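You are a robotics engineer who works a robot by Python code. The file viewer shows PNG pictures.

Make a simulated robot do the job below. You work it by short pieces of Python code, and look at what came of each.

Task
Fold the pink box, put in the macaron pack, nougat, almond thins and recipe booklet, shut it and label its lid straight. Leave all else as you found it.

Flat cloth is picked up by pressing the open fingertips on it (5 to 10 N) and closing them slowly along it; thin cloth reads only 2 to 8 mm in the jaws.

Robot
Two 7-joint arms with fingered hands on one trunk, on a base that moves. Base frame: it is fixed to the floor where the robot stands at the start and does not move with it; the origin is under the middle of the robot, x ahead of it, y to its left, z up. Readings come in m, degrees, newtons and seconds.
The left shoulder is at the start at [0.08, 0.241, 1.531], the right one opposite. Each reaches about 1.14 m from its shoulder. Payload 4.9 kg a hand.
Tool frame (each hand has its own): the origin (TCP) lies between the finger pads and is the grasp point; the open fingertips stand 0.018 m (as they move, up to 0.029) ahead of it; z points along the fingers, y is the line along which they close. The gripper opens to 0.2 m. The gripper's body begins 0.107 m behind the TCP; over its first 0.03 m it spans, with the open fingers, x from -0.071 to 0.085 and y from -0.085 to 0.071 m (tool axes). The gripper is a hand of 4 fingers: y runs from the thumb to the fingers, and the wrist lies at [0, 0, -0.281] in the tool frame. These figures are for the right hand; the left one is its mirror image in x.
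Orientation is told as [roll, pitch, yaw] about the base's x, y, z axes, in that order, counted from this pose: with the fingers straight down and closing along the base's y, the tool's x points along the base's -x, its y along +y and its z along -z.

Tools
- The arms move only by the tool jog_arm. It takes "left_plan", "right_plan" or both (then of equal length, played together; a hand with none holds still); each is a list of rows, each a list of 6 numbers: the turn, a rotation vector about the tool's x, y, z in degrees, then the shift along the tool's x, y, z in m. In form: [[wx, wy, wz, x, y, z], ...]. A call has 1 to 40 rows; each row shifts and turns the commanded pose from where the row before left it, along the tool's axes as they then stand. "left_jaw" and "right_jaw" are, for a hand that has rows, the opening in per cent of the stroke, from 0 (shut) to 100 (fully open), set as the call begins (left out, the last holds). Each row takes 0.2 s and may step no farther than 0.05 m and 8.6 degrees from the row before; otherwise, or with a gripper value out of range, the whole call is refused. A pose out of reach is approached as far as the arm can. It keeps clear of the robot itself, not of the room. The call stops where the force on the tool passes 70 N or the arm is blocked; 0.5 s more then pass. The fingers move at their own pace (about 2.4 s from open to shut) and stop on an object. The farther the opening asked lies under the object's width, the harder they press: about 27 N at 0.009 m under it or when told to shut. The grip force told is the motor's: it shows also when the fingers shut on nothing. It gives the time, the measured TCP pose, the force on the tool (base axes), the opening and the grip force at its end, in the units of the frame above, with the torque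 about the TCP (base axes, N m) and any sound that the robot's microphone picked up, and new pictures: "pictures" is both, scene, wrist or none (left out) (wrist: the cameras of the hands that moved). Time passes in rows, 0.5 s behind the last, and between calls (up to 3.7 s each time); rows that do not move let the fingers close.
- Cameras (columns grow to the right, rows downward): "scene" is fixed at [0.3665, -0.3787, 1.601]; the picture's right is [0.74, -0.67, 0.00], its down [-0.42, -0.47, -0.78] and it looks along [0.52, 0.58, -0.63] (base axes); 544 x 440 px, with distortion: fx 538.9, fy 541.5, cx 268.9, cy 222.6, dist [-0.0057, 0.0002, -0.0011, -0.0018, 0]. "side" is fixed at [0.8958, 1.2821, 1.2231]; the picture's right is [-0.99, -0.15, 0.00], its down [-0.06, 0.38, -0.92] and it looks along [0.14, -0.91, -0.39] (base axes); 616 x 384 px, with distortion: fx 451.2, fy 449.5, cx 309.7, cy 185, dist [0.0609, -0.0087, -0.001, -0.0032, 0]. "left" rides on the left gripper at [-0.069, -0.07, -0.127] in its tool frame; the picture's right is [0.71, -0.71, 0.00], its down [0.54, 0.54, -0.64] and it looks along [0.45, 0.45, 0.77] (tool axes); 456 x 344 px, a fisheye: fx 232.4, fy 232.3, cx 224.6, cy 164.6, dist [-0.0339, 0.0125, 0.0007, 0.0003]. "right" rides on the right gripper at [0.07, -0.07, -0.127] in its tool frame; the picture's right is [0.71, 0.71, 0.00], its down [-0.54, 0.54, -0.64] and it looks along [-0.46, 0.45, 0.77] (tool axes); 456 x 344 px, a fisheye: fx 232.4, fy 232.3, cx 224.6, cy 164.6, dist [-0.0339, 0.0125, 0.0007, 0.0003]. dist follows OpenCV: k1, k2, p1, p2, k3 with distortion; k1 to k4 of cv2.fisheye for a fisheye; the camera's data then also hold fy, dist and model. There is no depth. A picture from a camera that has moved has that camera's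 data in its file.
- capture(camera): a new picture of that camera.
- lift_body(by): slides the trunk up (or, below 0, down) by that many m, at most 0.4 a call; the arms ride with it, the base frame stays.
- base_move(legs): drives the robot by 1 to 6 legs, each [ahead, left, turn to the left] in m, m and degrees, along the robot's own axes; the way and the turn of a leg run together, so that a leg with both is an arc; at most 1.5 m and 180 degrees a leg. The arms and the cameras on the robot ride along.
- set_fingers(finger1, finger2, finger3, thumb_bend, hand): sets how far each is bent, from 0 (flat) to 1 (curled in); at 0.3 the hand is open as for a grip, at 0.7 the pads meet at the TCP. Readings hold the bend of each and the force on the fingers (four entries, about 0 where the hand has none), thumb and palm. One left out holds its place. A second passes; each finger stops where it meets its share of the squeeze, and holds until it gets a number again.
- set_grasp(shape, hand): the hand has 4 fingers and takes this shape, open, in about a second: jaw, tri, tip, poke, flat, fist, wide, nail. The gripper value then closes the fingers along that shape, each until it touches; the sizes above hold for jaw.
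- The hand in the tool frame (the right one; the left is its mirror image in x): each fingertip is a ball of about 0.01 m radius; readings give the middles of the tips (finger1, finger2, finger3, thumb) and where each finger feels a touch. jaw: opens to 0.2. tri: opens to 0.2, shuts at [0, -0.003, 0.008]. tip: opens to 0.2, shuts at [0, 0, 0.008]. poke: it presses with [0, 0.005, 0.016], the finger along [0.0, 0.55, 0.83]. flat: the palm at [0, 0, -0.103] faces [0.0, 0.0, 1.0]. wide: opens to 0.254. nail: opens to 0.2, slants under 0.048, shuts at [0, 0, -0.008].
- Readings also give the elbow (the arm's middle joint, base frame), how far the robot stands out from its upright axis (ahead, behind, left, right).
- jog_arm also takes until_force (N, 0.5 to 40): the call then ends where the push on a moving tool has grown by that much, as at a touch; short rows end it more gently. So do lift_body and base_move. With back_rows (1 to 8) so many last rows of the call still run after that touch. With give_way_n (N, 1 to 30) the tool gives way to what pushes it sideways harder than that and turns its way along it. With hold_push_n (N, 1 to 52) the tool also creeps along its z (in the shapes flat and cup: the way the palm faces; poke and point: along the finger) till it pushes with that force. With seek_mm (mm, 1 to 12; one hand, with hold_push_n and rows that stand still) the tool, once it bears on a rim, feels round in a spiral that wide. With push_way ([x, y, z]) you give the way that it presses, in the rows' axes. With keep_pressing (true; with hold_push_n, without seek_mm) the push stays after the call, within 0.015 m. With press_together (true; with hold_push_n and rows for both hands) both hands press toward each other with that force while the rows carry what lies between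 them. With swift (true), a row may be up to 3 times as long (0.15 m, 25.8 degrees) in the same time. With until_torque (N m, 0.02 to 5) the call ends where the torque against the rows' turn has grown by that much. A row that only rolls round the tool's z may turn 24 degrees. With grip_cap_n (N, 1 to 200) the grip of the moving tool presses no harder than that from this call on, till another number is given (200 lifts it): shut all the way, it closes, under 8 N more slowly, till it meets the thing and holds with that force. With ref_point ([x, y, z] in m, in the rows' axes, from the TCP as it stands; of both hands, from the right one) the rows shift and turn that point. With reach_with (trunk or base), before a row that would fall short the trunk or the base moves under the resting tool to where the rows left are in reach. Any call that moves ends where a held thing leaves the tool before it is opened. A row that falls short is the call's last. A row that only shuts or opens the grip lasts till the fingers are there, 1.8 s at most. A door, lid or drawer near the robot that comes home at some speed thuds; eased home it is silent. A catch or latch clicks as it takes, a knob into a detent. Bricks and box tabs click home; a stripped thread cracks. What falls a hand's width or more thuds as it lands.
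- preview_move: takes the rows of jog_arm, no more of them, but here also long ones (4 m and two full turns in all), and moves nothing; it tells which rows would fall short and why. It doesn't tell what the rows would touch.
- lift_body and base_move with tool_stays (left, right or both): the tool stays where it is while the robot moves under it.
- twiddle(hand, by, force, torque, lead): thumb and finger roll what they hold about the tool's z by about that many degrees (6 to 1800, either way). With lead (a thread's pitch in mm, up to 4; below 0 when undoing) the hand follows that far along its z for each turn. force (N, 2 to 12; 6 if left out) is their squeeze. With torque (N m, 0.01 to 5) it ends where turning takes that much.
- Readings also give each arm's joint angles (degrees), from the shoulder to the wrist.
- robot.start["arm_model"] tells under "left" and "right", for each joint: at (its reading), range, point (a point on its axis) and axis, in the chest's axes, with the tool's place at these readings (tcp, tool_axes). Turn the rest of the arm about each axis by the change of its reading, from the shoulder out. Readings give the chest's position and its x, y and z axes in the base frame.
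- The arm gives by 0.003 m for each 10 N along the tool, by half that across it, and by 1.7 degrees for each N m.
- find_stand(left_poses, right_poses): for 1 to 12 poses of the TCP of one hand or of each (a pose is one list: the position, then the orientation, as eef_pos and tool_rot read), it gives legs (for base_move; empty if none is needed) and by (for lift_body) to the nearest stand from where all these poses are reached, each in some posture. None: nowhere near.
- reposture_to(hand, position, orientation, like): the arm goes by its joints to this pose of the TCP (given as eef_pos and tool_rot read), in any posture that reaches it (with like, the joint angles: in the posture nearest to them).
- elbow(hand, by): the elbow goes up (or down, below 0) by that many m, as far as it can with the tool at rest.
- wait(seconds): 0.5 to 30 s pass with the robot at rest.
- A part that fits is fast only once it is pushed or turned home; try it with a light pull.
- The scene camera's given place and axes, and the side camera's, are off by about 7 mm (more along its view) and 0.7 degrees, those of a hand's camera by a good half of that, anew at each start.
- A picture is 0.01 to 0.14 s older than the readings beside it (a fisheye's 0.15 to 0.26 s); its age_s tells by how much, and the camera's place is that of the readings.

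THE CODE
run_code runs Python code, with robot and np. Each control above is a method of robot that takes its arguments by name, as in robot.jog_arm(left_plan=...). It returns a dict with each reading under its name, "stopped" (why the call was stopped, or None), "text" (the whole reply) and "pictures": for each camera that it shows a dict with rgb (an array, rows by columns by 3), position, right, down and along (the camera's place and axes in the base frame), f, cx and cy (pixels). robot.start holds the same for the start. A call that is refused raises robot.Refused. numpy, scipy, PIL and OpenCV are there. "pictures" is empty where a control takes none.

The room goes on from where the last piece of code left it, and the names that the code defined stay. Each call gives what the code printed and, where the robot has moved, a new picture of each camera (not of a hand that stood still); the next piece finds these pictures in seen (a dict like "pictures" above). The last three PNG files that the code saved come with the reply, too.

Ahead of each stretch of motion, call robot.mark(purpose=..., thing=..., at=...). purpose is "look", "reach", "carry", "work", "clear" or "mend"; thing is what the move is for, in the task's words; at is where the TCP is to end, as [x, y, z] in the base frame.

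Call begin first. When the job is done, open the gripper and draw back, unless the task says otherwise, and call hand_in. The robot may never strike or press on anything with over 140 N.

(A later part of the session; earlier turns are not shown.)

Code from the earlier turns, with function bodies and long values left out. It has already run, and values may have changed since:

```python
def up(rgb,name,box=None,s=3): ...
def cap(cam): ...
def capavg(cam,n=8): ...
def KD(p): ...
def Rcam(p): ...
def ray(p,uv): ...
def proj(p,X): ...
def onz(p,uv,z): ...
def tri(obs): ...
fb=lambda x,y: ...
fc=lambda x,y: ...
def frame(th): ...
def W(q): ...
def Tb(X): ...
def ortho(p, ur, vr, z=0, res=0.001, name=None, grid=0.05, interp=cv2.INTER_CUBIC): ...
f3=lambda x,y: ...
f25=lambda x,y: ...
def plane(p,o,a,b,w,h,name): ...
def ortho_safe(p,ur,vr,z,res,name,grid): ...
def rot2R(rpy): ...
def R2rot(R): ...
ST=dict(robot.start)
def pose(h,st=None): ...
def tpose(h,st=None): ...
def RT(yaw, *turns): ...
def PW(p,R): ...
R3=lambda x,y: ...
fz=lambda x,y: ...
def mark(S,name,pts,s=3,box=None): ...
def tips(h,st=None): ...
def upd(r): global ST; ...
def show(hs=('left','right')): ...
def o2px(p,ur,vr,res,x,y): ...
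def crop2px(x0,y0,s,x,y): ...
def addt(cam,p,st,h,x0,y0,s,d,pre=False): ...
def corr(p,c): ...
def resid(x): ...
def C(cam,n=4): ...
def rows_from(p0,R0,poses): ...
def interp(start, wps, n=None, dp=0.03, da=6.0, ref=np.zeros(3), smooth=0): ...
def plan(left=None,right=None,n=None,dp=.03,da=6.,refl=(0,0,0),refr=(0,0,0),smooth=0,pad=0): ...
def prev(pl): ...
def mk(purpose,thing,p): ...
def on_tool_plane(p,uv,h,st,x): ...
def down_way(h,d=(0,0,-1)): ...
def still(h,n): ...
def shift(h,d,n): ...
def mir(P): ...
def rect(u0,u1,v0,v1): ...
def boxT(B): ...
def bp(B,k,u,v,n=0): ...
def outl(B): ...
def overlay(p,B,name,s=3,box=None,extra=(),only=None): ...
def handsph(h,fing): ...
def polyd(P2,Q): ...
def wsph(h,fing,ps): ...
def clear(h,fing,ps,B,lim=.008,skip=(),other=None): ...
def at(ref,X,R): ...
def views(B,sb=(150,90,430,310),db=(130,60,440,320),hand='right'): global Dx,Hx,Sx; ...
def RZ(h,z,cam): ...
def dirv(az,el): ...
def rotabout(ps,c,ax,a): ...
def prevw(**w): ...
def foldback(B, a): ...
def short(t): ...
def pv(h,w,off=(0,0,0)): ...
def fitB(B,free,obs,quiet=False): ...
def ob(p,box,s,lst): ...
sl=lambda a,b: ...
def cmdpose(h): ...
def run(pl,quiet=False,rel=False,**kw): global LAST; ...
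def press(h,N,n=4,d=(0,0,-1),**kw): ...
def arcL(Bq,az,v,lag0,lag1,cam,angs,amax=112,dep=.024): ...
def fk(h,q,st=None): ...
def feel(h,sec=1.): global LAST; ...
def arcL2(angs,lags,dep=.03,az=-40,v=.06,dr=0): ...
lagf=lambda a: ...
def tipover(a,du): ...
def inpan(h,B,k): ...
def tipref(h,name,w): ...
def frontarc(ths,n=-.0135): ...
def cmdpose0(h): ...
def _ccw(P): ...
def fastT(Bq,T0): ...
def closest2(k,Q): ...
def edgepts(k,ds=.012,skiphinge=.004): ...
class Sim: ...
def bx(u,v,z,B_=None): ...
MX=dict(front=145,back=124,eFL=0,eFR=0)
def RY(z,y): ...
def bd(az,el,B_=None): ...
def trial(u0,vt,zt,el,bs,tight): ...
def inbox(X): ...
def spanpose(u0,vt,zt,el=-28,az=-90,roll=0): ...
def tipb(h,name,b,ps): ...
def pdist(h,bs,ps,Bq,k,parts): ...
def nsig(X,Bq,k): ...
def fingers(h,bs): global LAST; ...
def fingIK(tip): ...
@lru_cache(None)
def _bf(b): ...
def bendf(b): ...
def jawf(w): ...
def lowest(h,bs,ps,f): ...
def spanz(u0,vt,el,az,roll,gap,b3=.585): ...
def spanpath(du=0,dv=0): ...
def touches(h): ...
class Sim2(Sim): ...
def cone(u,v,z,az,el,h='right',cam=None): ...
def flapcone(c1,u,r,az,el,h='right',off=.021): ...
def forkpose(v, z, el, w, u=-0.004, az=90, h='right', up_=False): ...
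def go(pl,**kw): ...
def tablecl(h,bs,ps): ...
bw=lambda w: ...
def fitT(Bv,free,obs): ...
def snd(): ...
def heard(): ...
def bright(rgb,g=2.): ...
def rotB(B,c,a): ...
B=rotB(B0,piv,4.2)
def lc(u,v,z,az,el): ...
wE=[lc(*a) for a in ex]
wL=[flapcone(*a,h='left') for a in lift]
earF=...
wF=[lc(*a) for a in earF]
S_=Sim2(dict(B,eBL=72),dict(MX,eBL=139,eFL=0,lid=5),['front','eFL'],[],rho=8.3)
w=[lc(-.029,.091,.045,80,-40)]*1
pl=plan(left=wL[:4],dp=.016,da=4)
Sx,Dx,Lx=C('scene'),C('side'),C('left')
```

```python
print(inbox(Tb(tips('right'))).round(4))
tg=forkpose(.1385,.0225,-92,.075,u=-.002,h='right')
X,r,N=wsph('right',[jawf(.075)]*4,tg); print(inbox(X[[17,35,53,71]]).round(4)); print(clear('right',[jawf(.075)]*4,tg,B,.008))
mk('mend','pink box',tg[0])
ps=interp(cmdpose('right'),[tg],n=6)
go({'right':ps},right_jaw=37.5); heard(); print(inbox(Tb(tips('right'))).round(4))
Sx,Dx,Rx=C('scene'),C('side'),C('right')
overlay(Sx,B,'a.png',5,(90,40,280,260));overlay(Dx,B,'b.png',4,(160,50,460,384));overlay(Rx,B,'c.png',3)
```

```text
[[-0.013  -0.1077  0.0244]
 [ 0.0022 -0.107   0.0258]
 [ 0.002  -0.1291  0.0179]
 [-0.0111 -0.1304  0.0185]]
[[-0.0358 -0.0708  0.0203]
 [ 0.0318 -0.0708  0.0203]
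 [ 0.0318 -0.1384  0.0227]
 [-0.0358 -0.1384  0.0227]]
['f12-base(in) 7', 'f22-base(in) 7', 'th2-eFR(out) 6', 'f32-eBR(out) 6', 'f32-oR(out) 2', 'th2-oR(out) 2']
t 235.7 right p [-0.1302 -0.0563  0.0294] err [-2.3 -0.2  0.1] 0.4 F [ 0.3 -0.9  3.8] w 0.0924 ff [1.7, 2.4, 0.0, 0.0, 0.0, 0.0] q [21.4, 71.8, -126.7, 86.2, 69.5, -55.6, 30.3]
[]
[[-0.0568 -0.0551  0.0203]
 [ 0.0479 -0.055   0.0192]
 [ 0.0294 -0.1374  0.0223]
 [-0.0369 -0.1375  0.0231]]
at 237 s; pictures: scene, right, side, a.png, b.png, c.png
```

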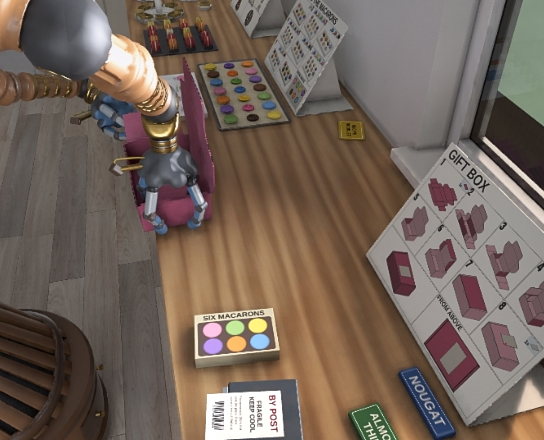

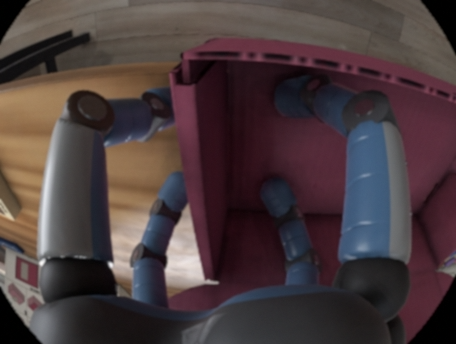

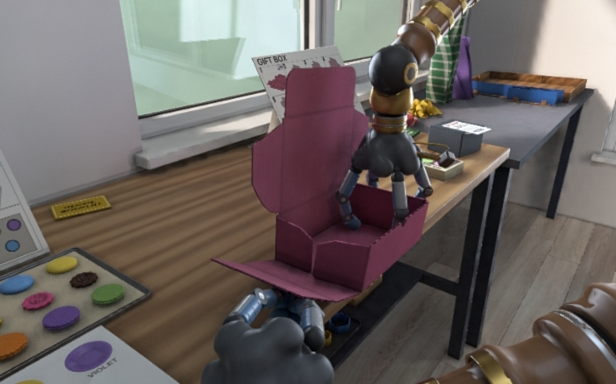

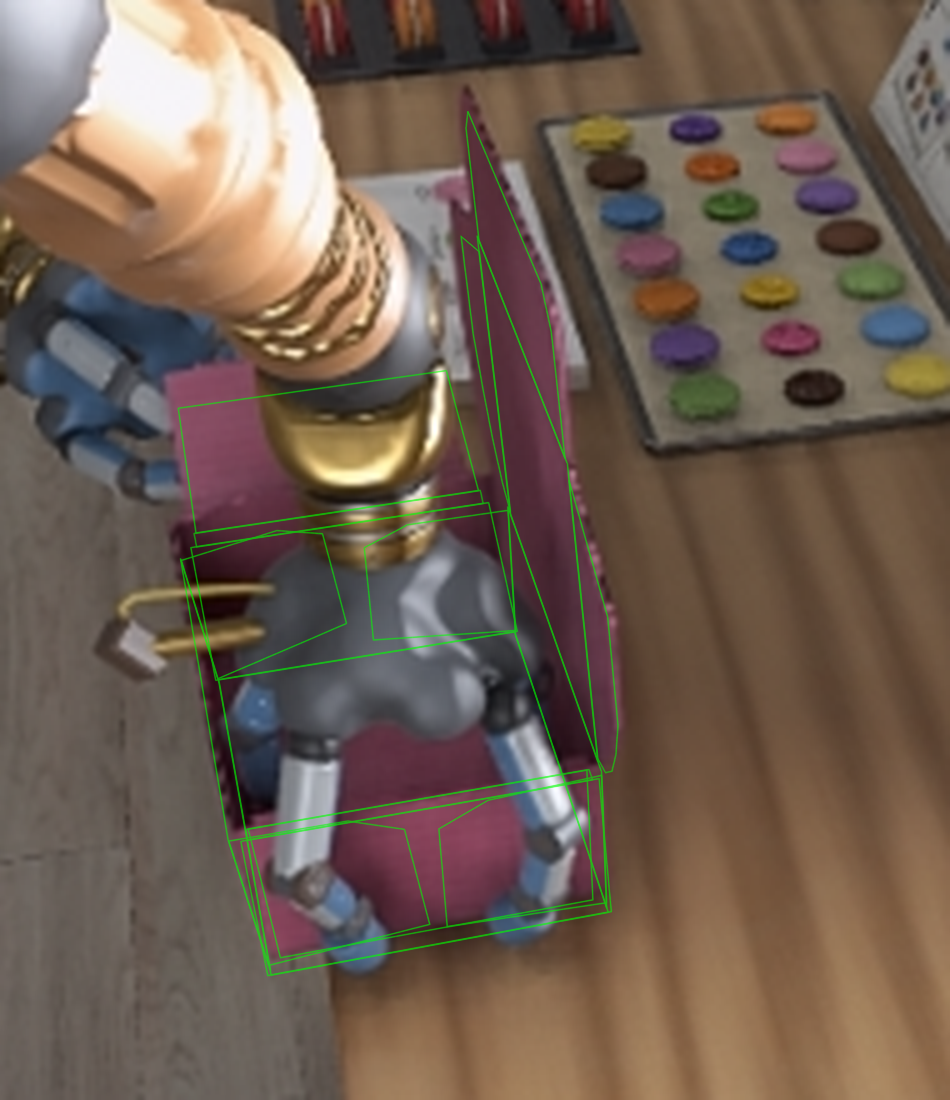

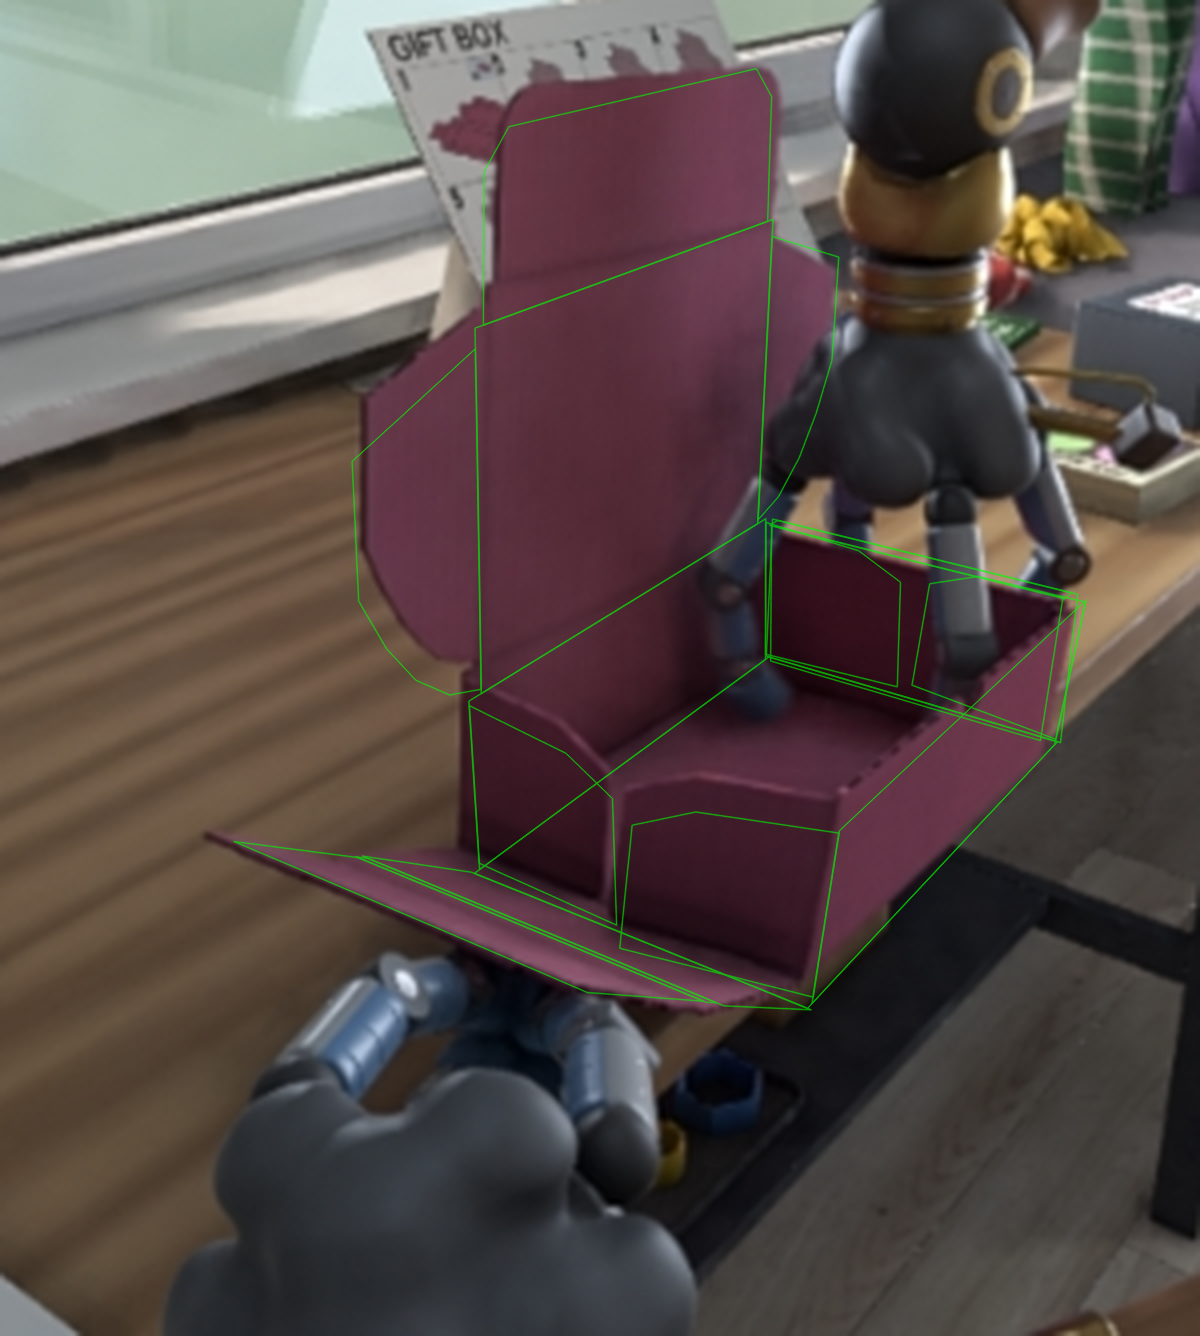

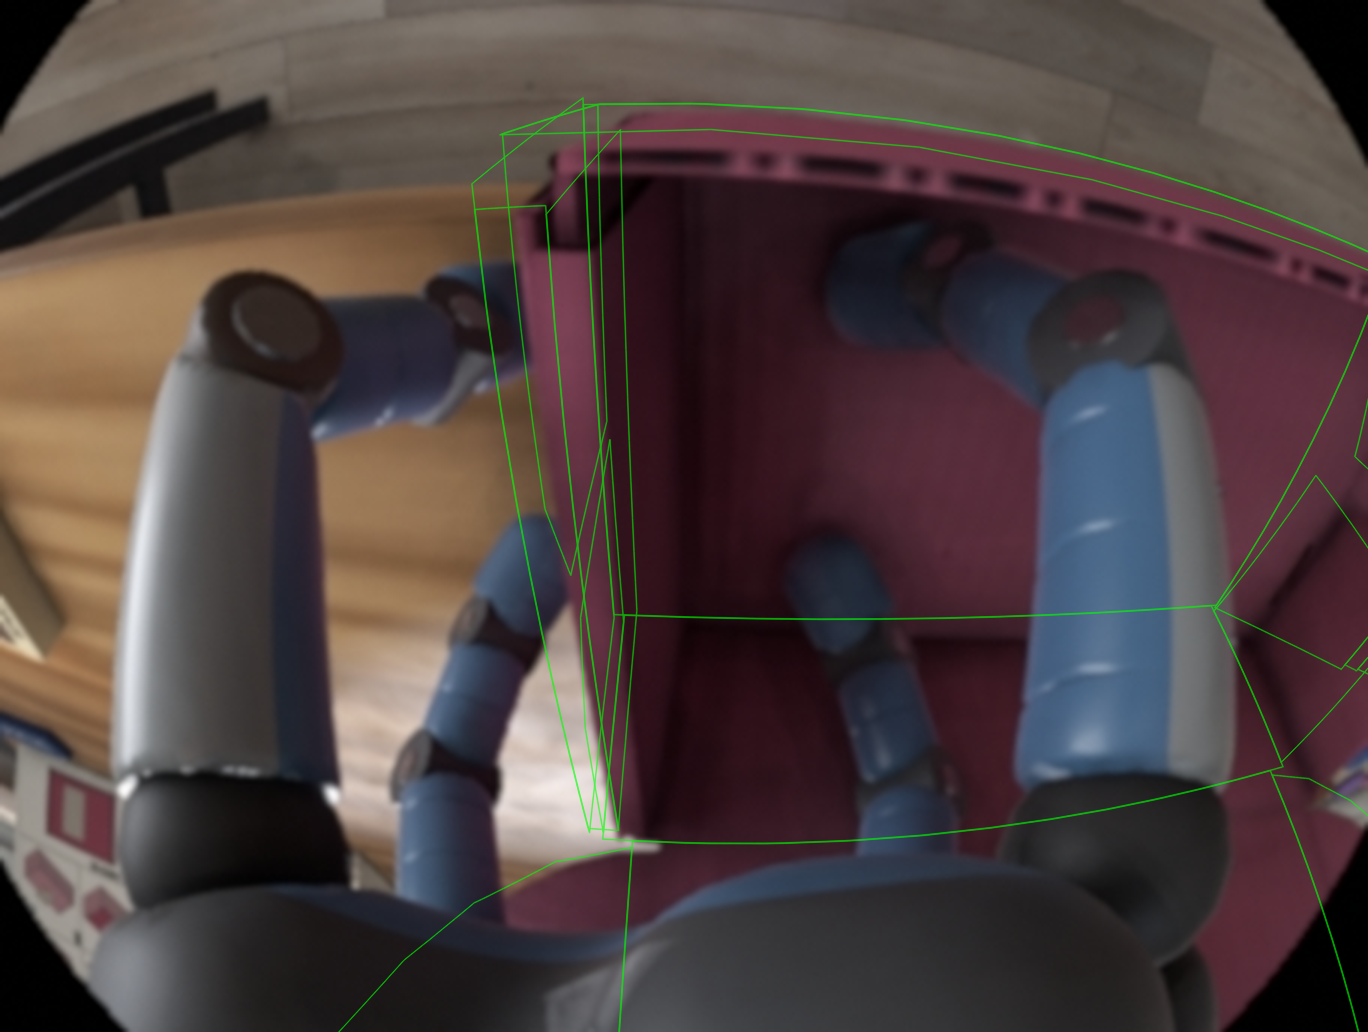

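```python
press('right',18,6); heard(); print(inbox(Tb(tips('right'))).round(4),ST['right_bend'],ST['left_force'],ST['left_finger forces'])
Sx,Dx,Rx=C('scene'),C('side'),C('right')
overlay(Sx,B,'a.png',5,(90,40,280,260));overlay(Dx,B,'b.png',4,(160,50,460,384));overlay(Rx,B,'c.png',3)
```

```text
t 240.3 right p [-0.1288 -0.0556  0.0232] err [ 1.4  0.6 -6.2] 0.5 F [-0.  -0.8 14.9] w 0.0834 ff [8.9, 6.0, 0.1, 0.1, 0.1, 0.0] q [21.4, 71.1, -126.6, 85.2, 69.5, -55.0, 29.5]
[]
[[-0.0455 -0.0634  0.0142]
 [ 0.0372 -0.0637  0.0142]
 [ 0.0308 -0.1367  0.0158]
 [-0.0355 -0.1369  0.0166]] [0.5, 0.51, 0.55, 0.55] [-0.7, -0.2, -1.2] [1.7, 0.1, 0.0, 0.0, 0.0, 0.0]
at 242 s; pictures: scene, right, side, a.png, b.png, c.png
```

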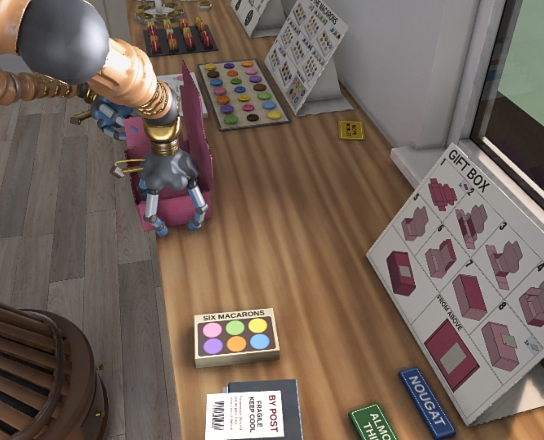

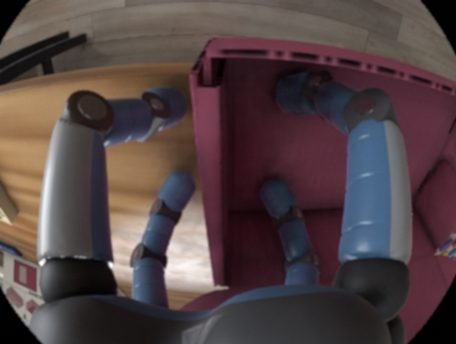

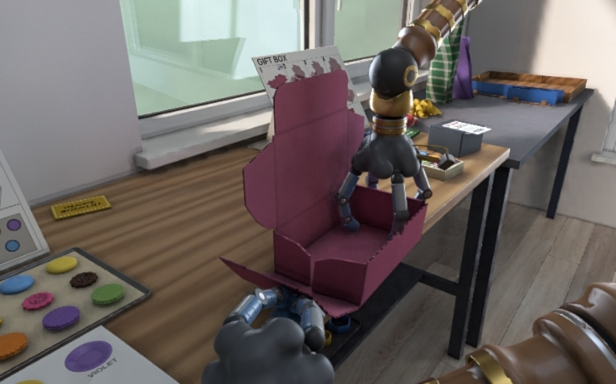

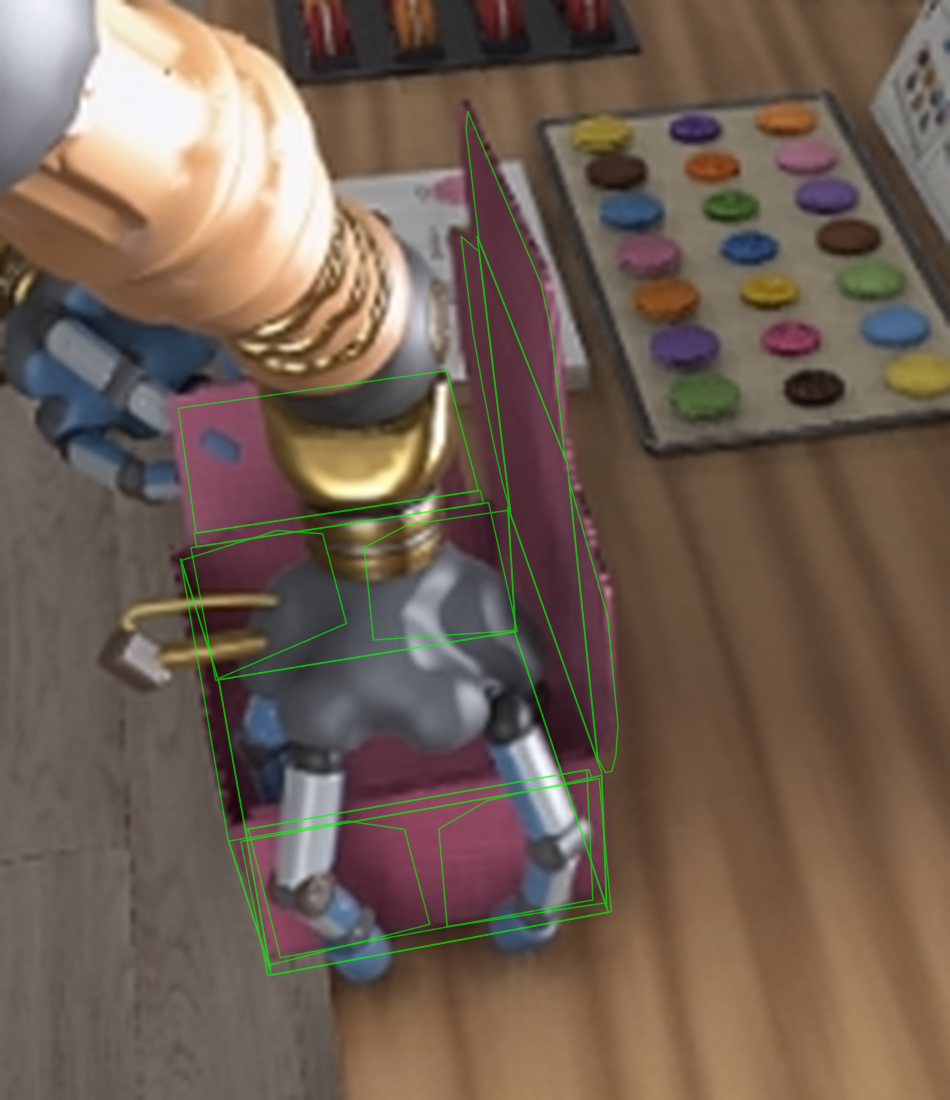

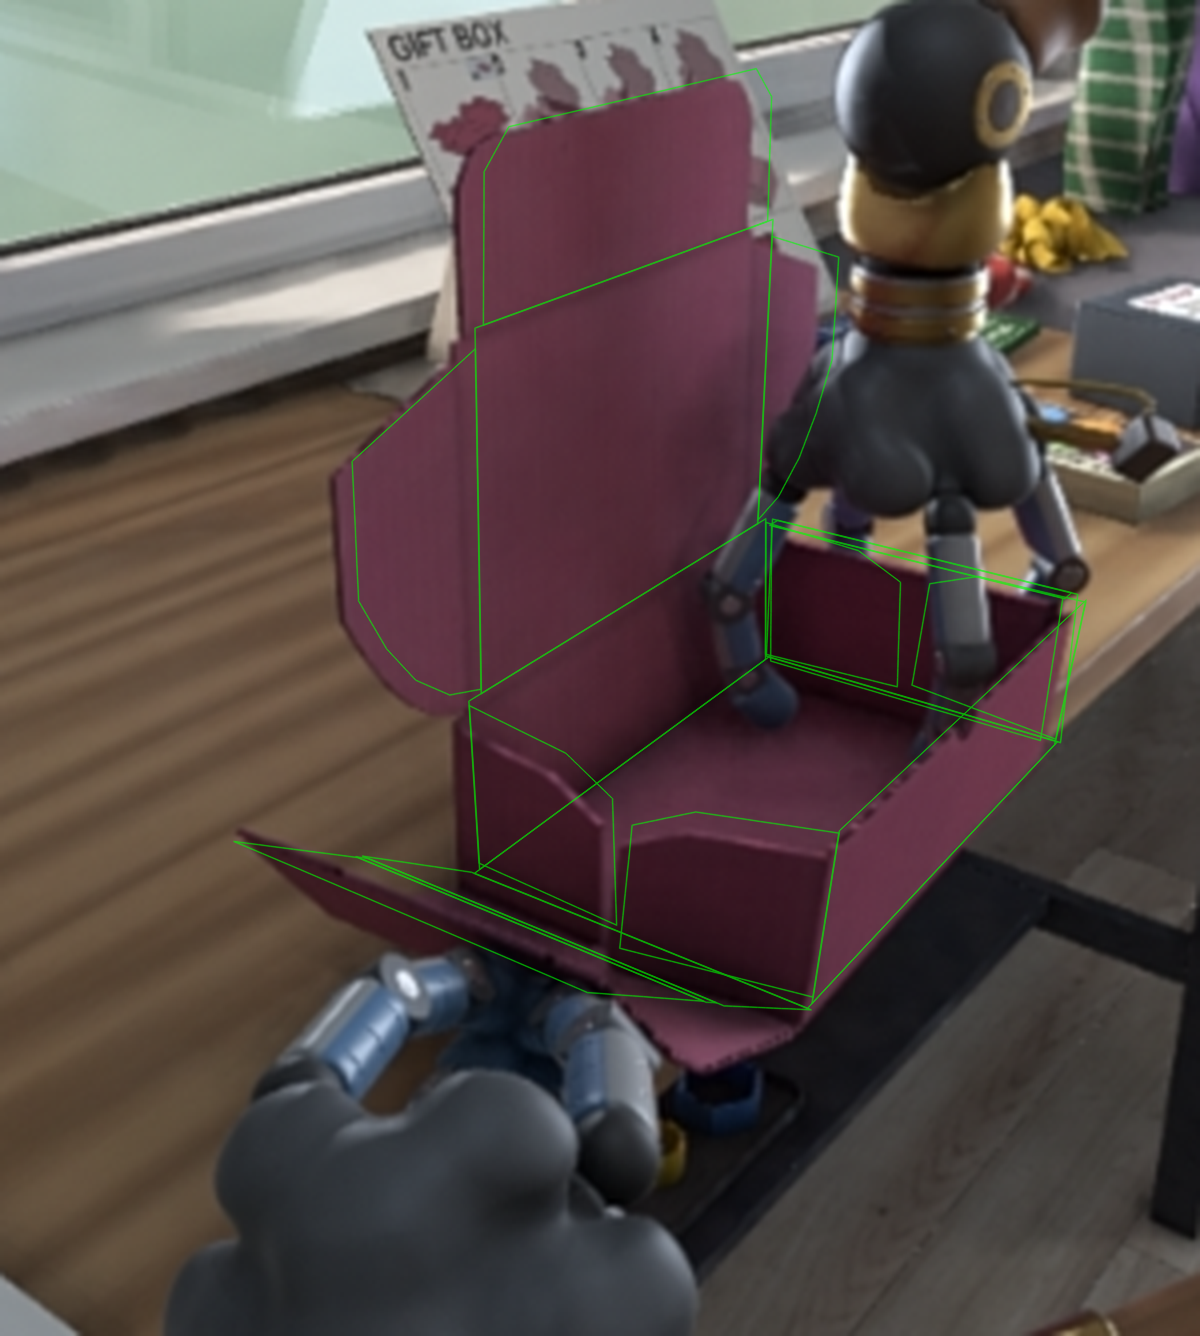

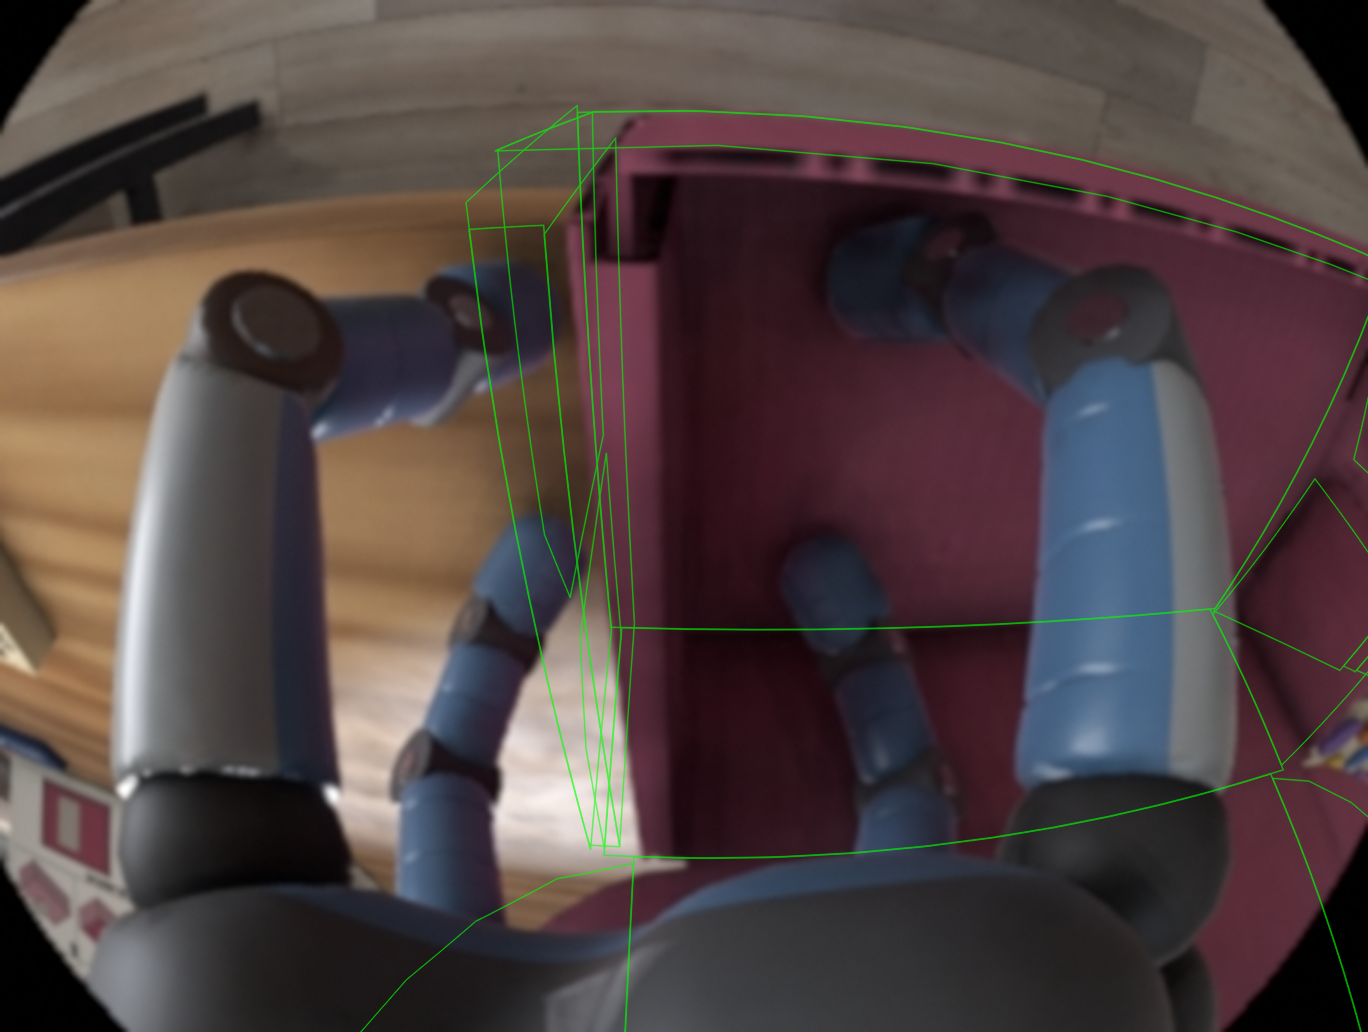

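```python
Dx=C('side'); Lx=C('left'); Rx=C('right')
B1=dict(B,v=.057,oL=22,tL=14,iL=14,front=85)
up(Dx['rgb'],'a.png',(205,215,385,335),8)
overlay(Dx,B1,'b.png',8,(205,215,385,335)); overlay(Lx,B1,'c.png',5,(40,0,300,220))
```

```text
at 245 s; pictures: a.png, b.png, c.png
```

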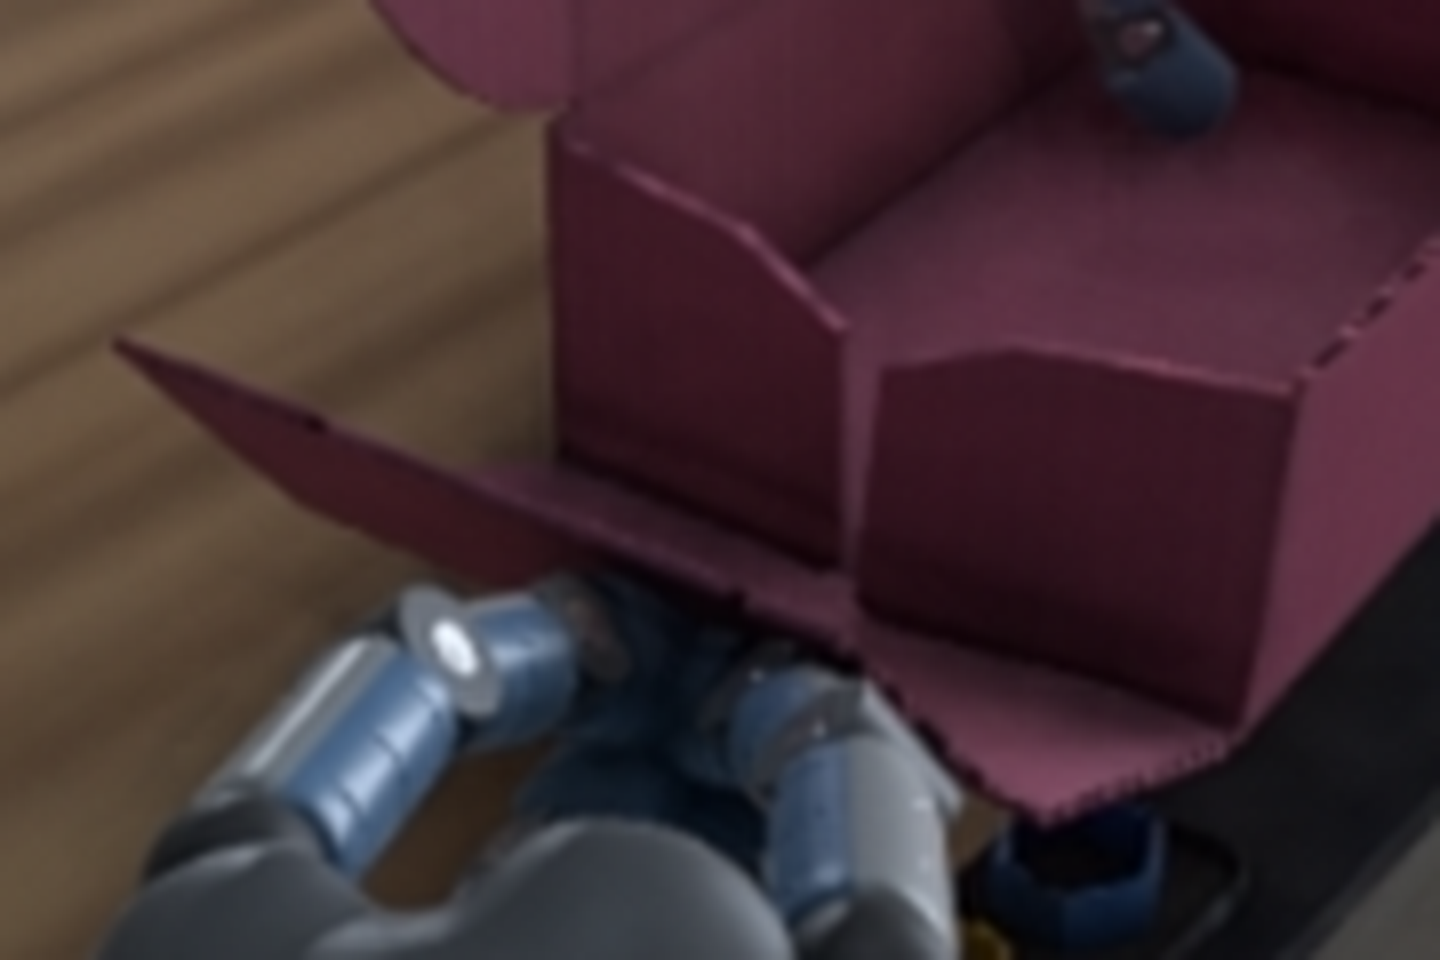

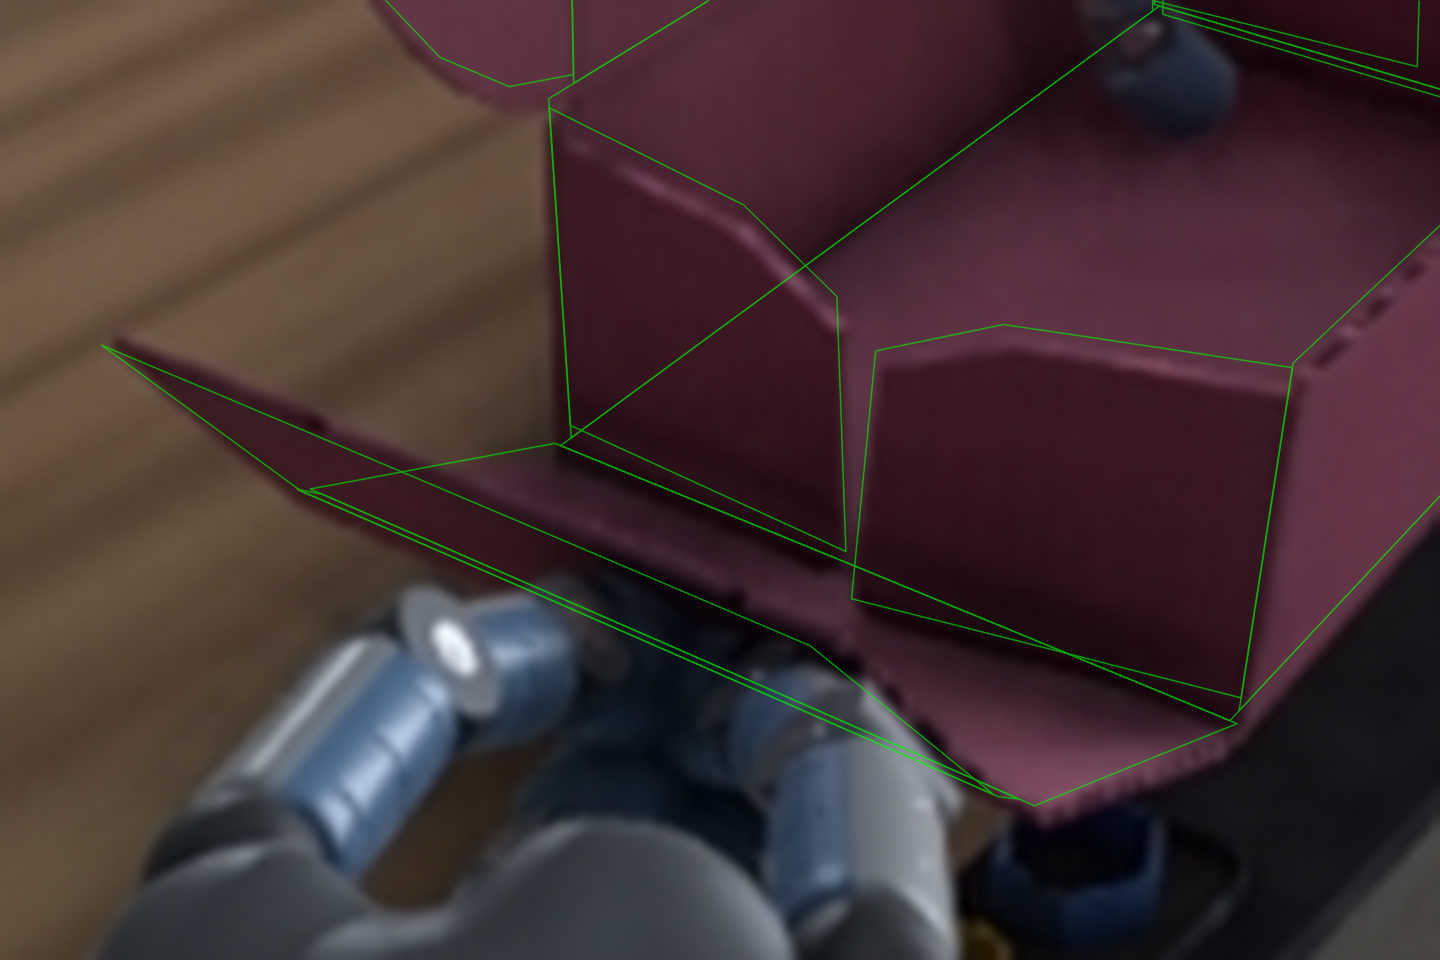

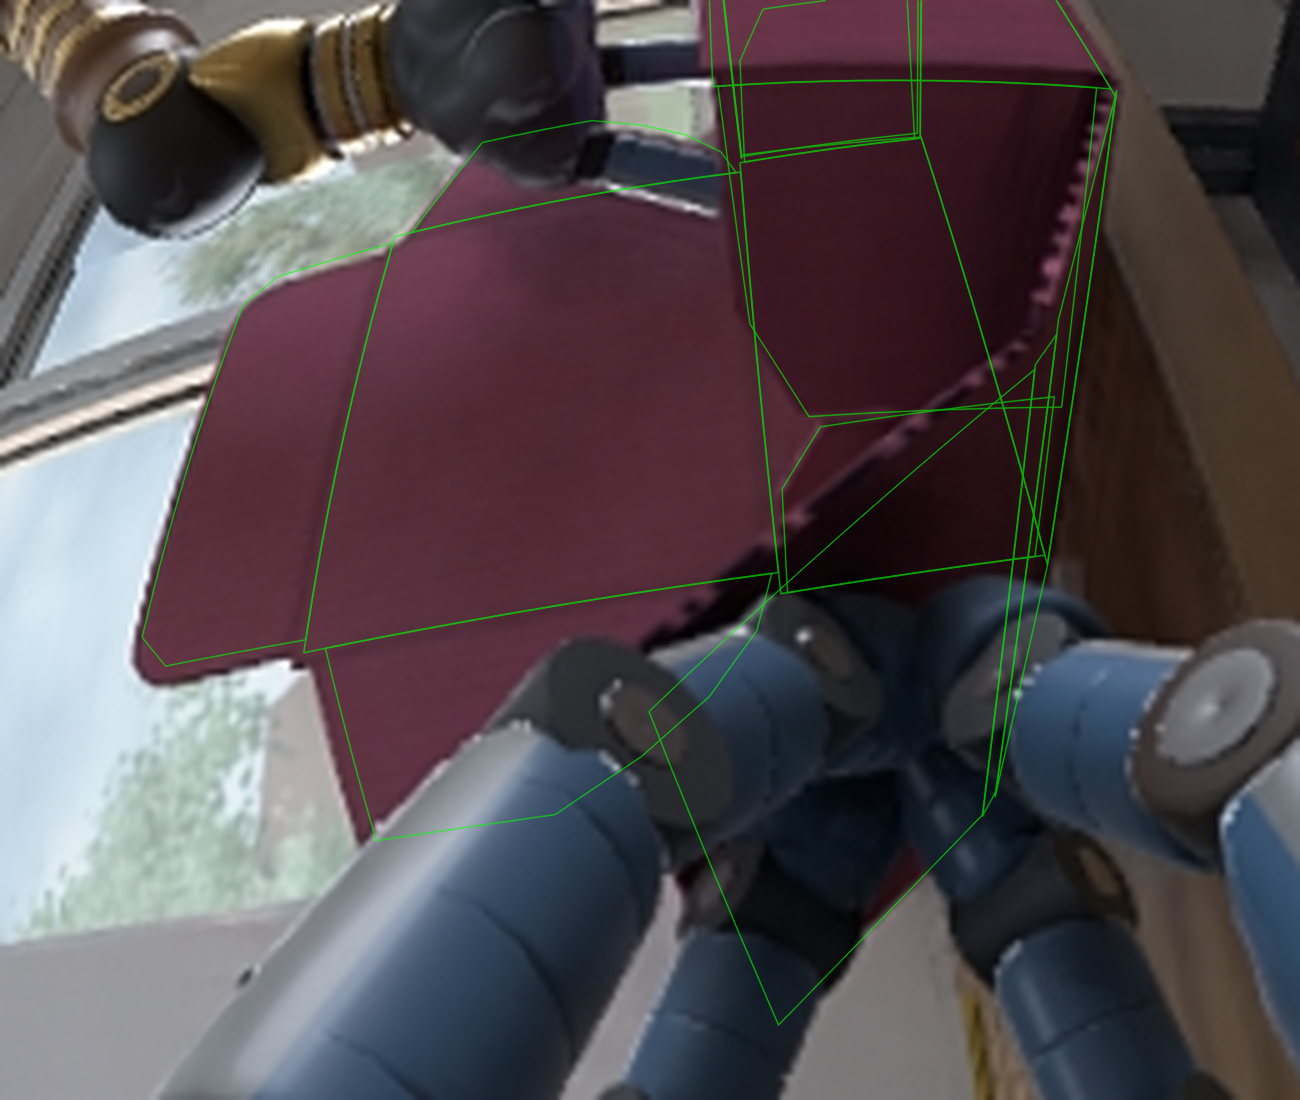

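```python
bxx=(205,215,385,335)
obs=ob(Dx,bxx,8,[((845,330),('eBL',.138,.195,0)),((745,230),('eBL',.15,.172,0)),((556,122),('back',.157,.12,0)),((882,368),('eFL',-.138,.195,0)),((1015,345),('eFL',-.15,.172,0)),((1300,385),('front',-.156,.12,0)),((1240,738),('base',-.0785,.1235,0)),((1045,822),('oL',-.08,.201,0)),((115,342),('iL',.073,.284,0)),((848,655),('iL',-.073,.284,0)),((857,612),('eFL',-.0815,.195,0))])
B1=fitB(B1,['u','v','yaw','oL','tL','eFL','eBL','front','back'],obs)
overlay(Dx,B1,'a.png',8,bxx); overlay(C('scene'),B1,'b.png',5,(90,40,280,260)); overlay(Rx,B1,'c.png',3)
```

```text
{'u': -0.1336, 'v': 0.0622, 'yaw': 3.4, 'oL': 22.8, 'tL': 15.7, 'eFL': 73.1, 'eBL': 83.1, 'front': 85.0, 'back': 88.8} px [0.4 0.7 0.5 0.2 0.6 0.8 0.4 0.9 0.8 1.5 0.6]
at 247 s; pictures: a.png, b.png, c.png
```

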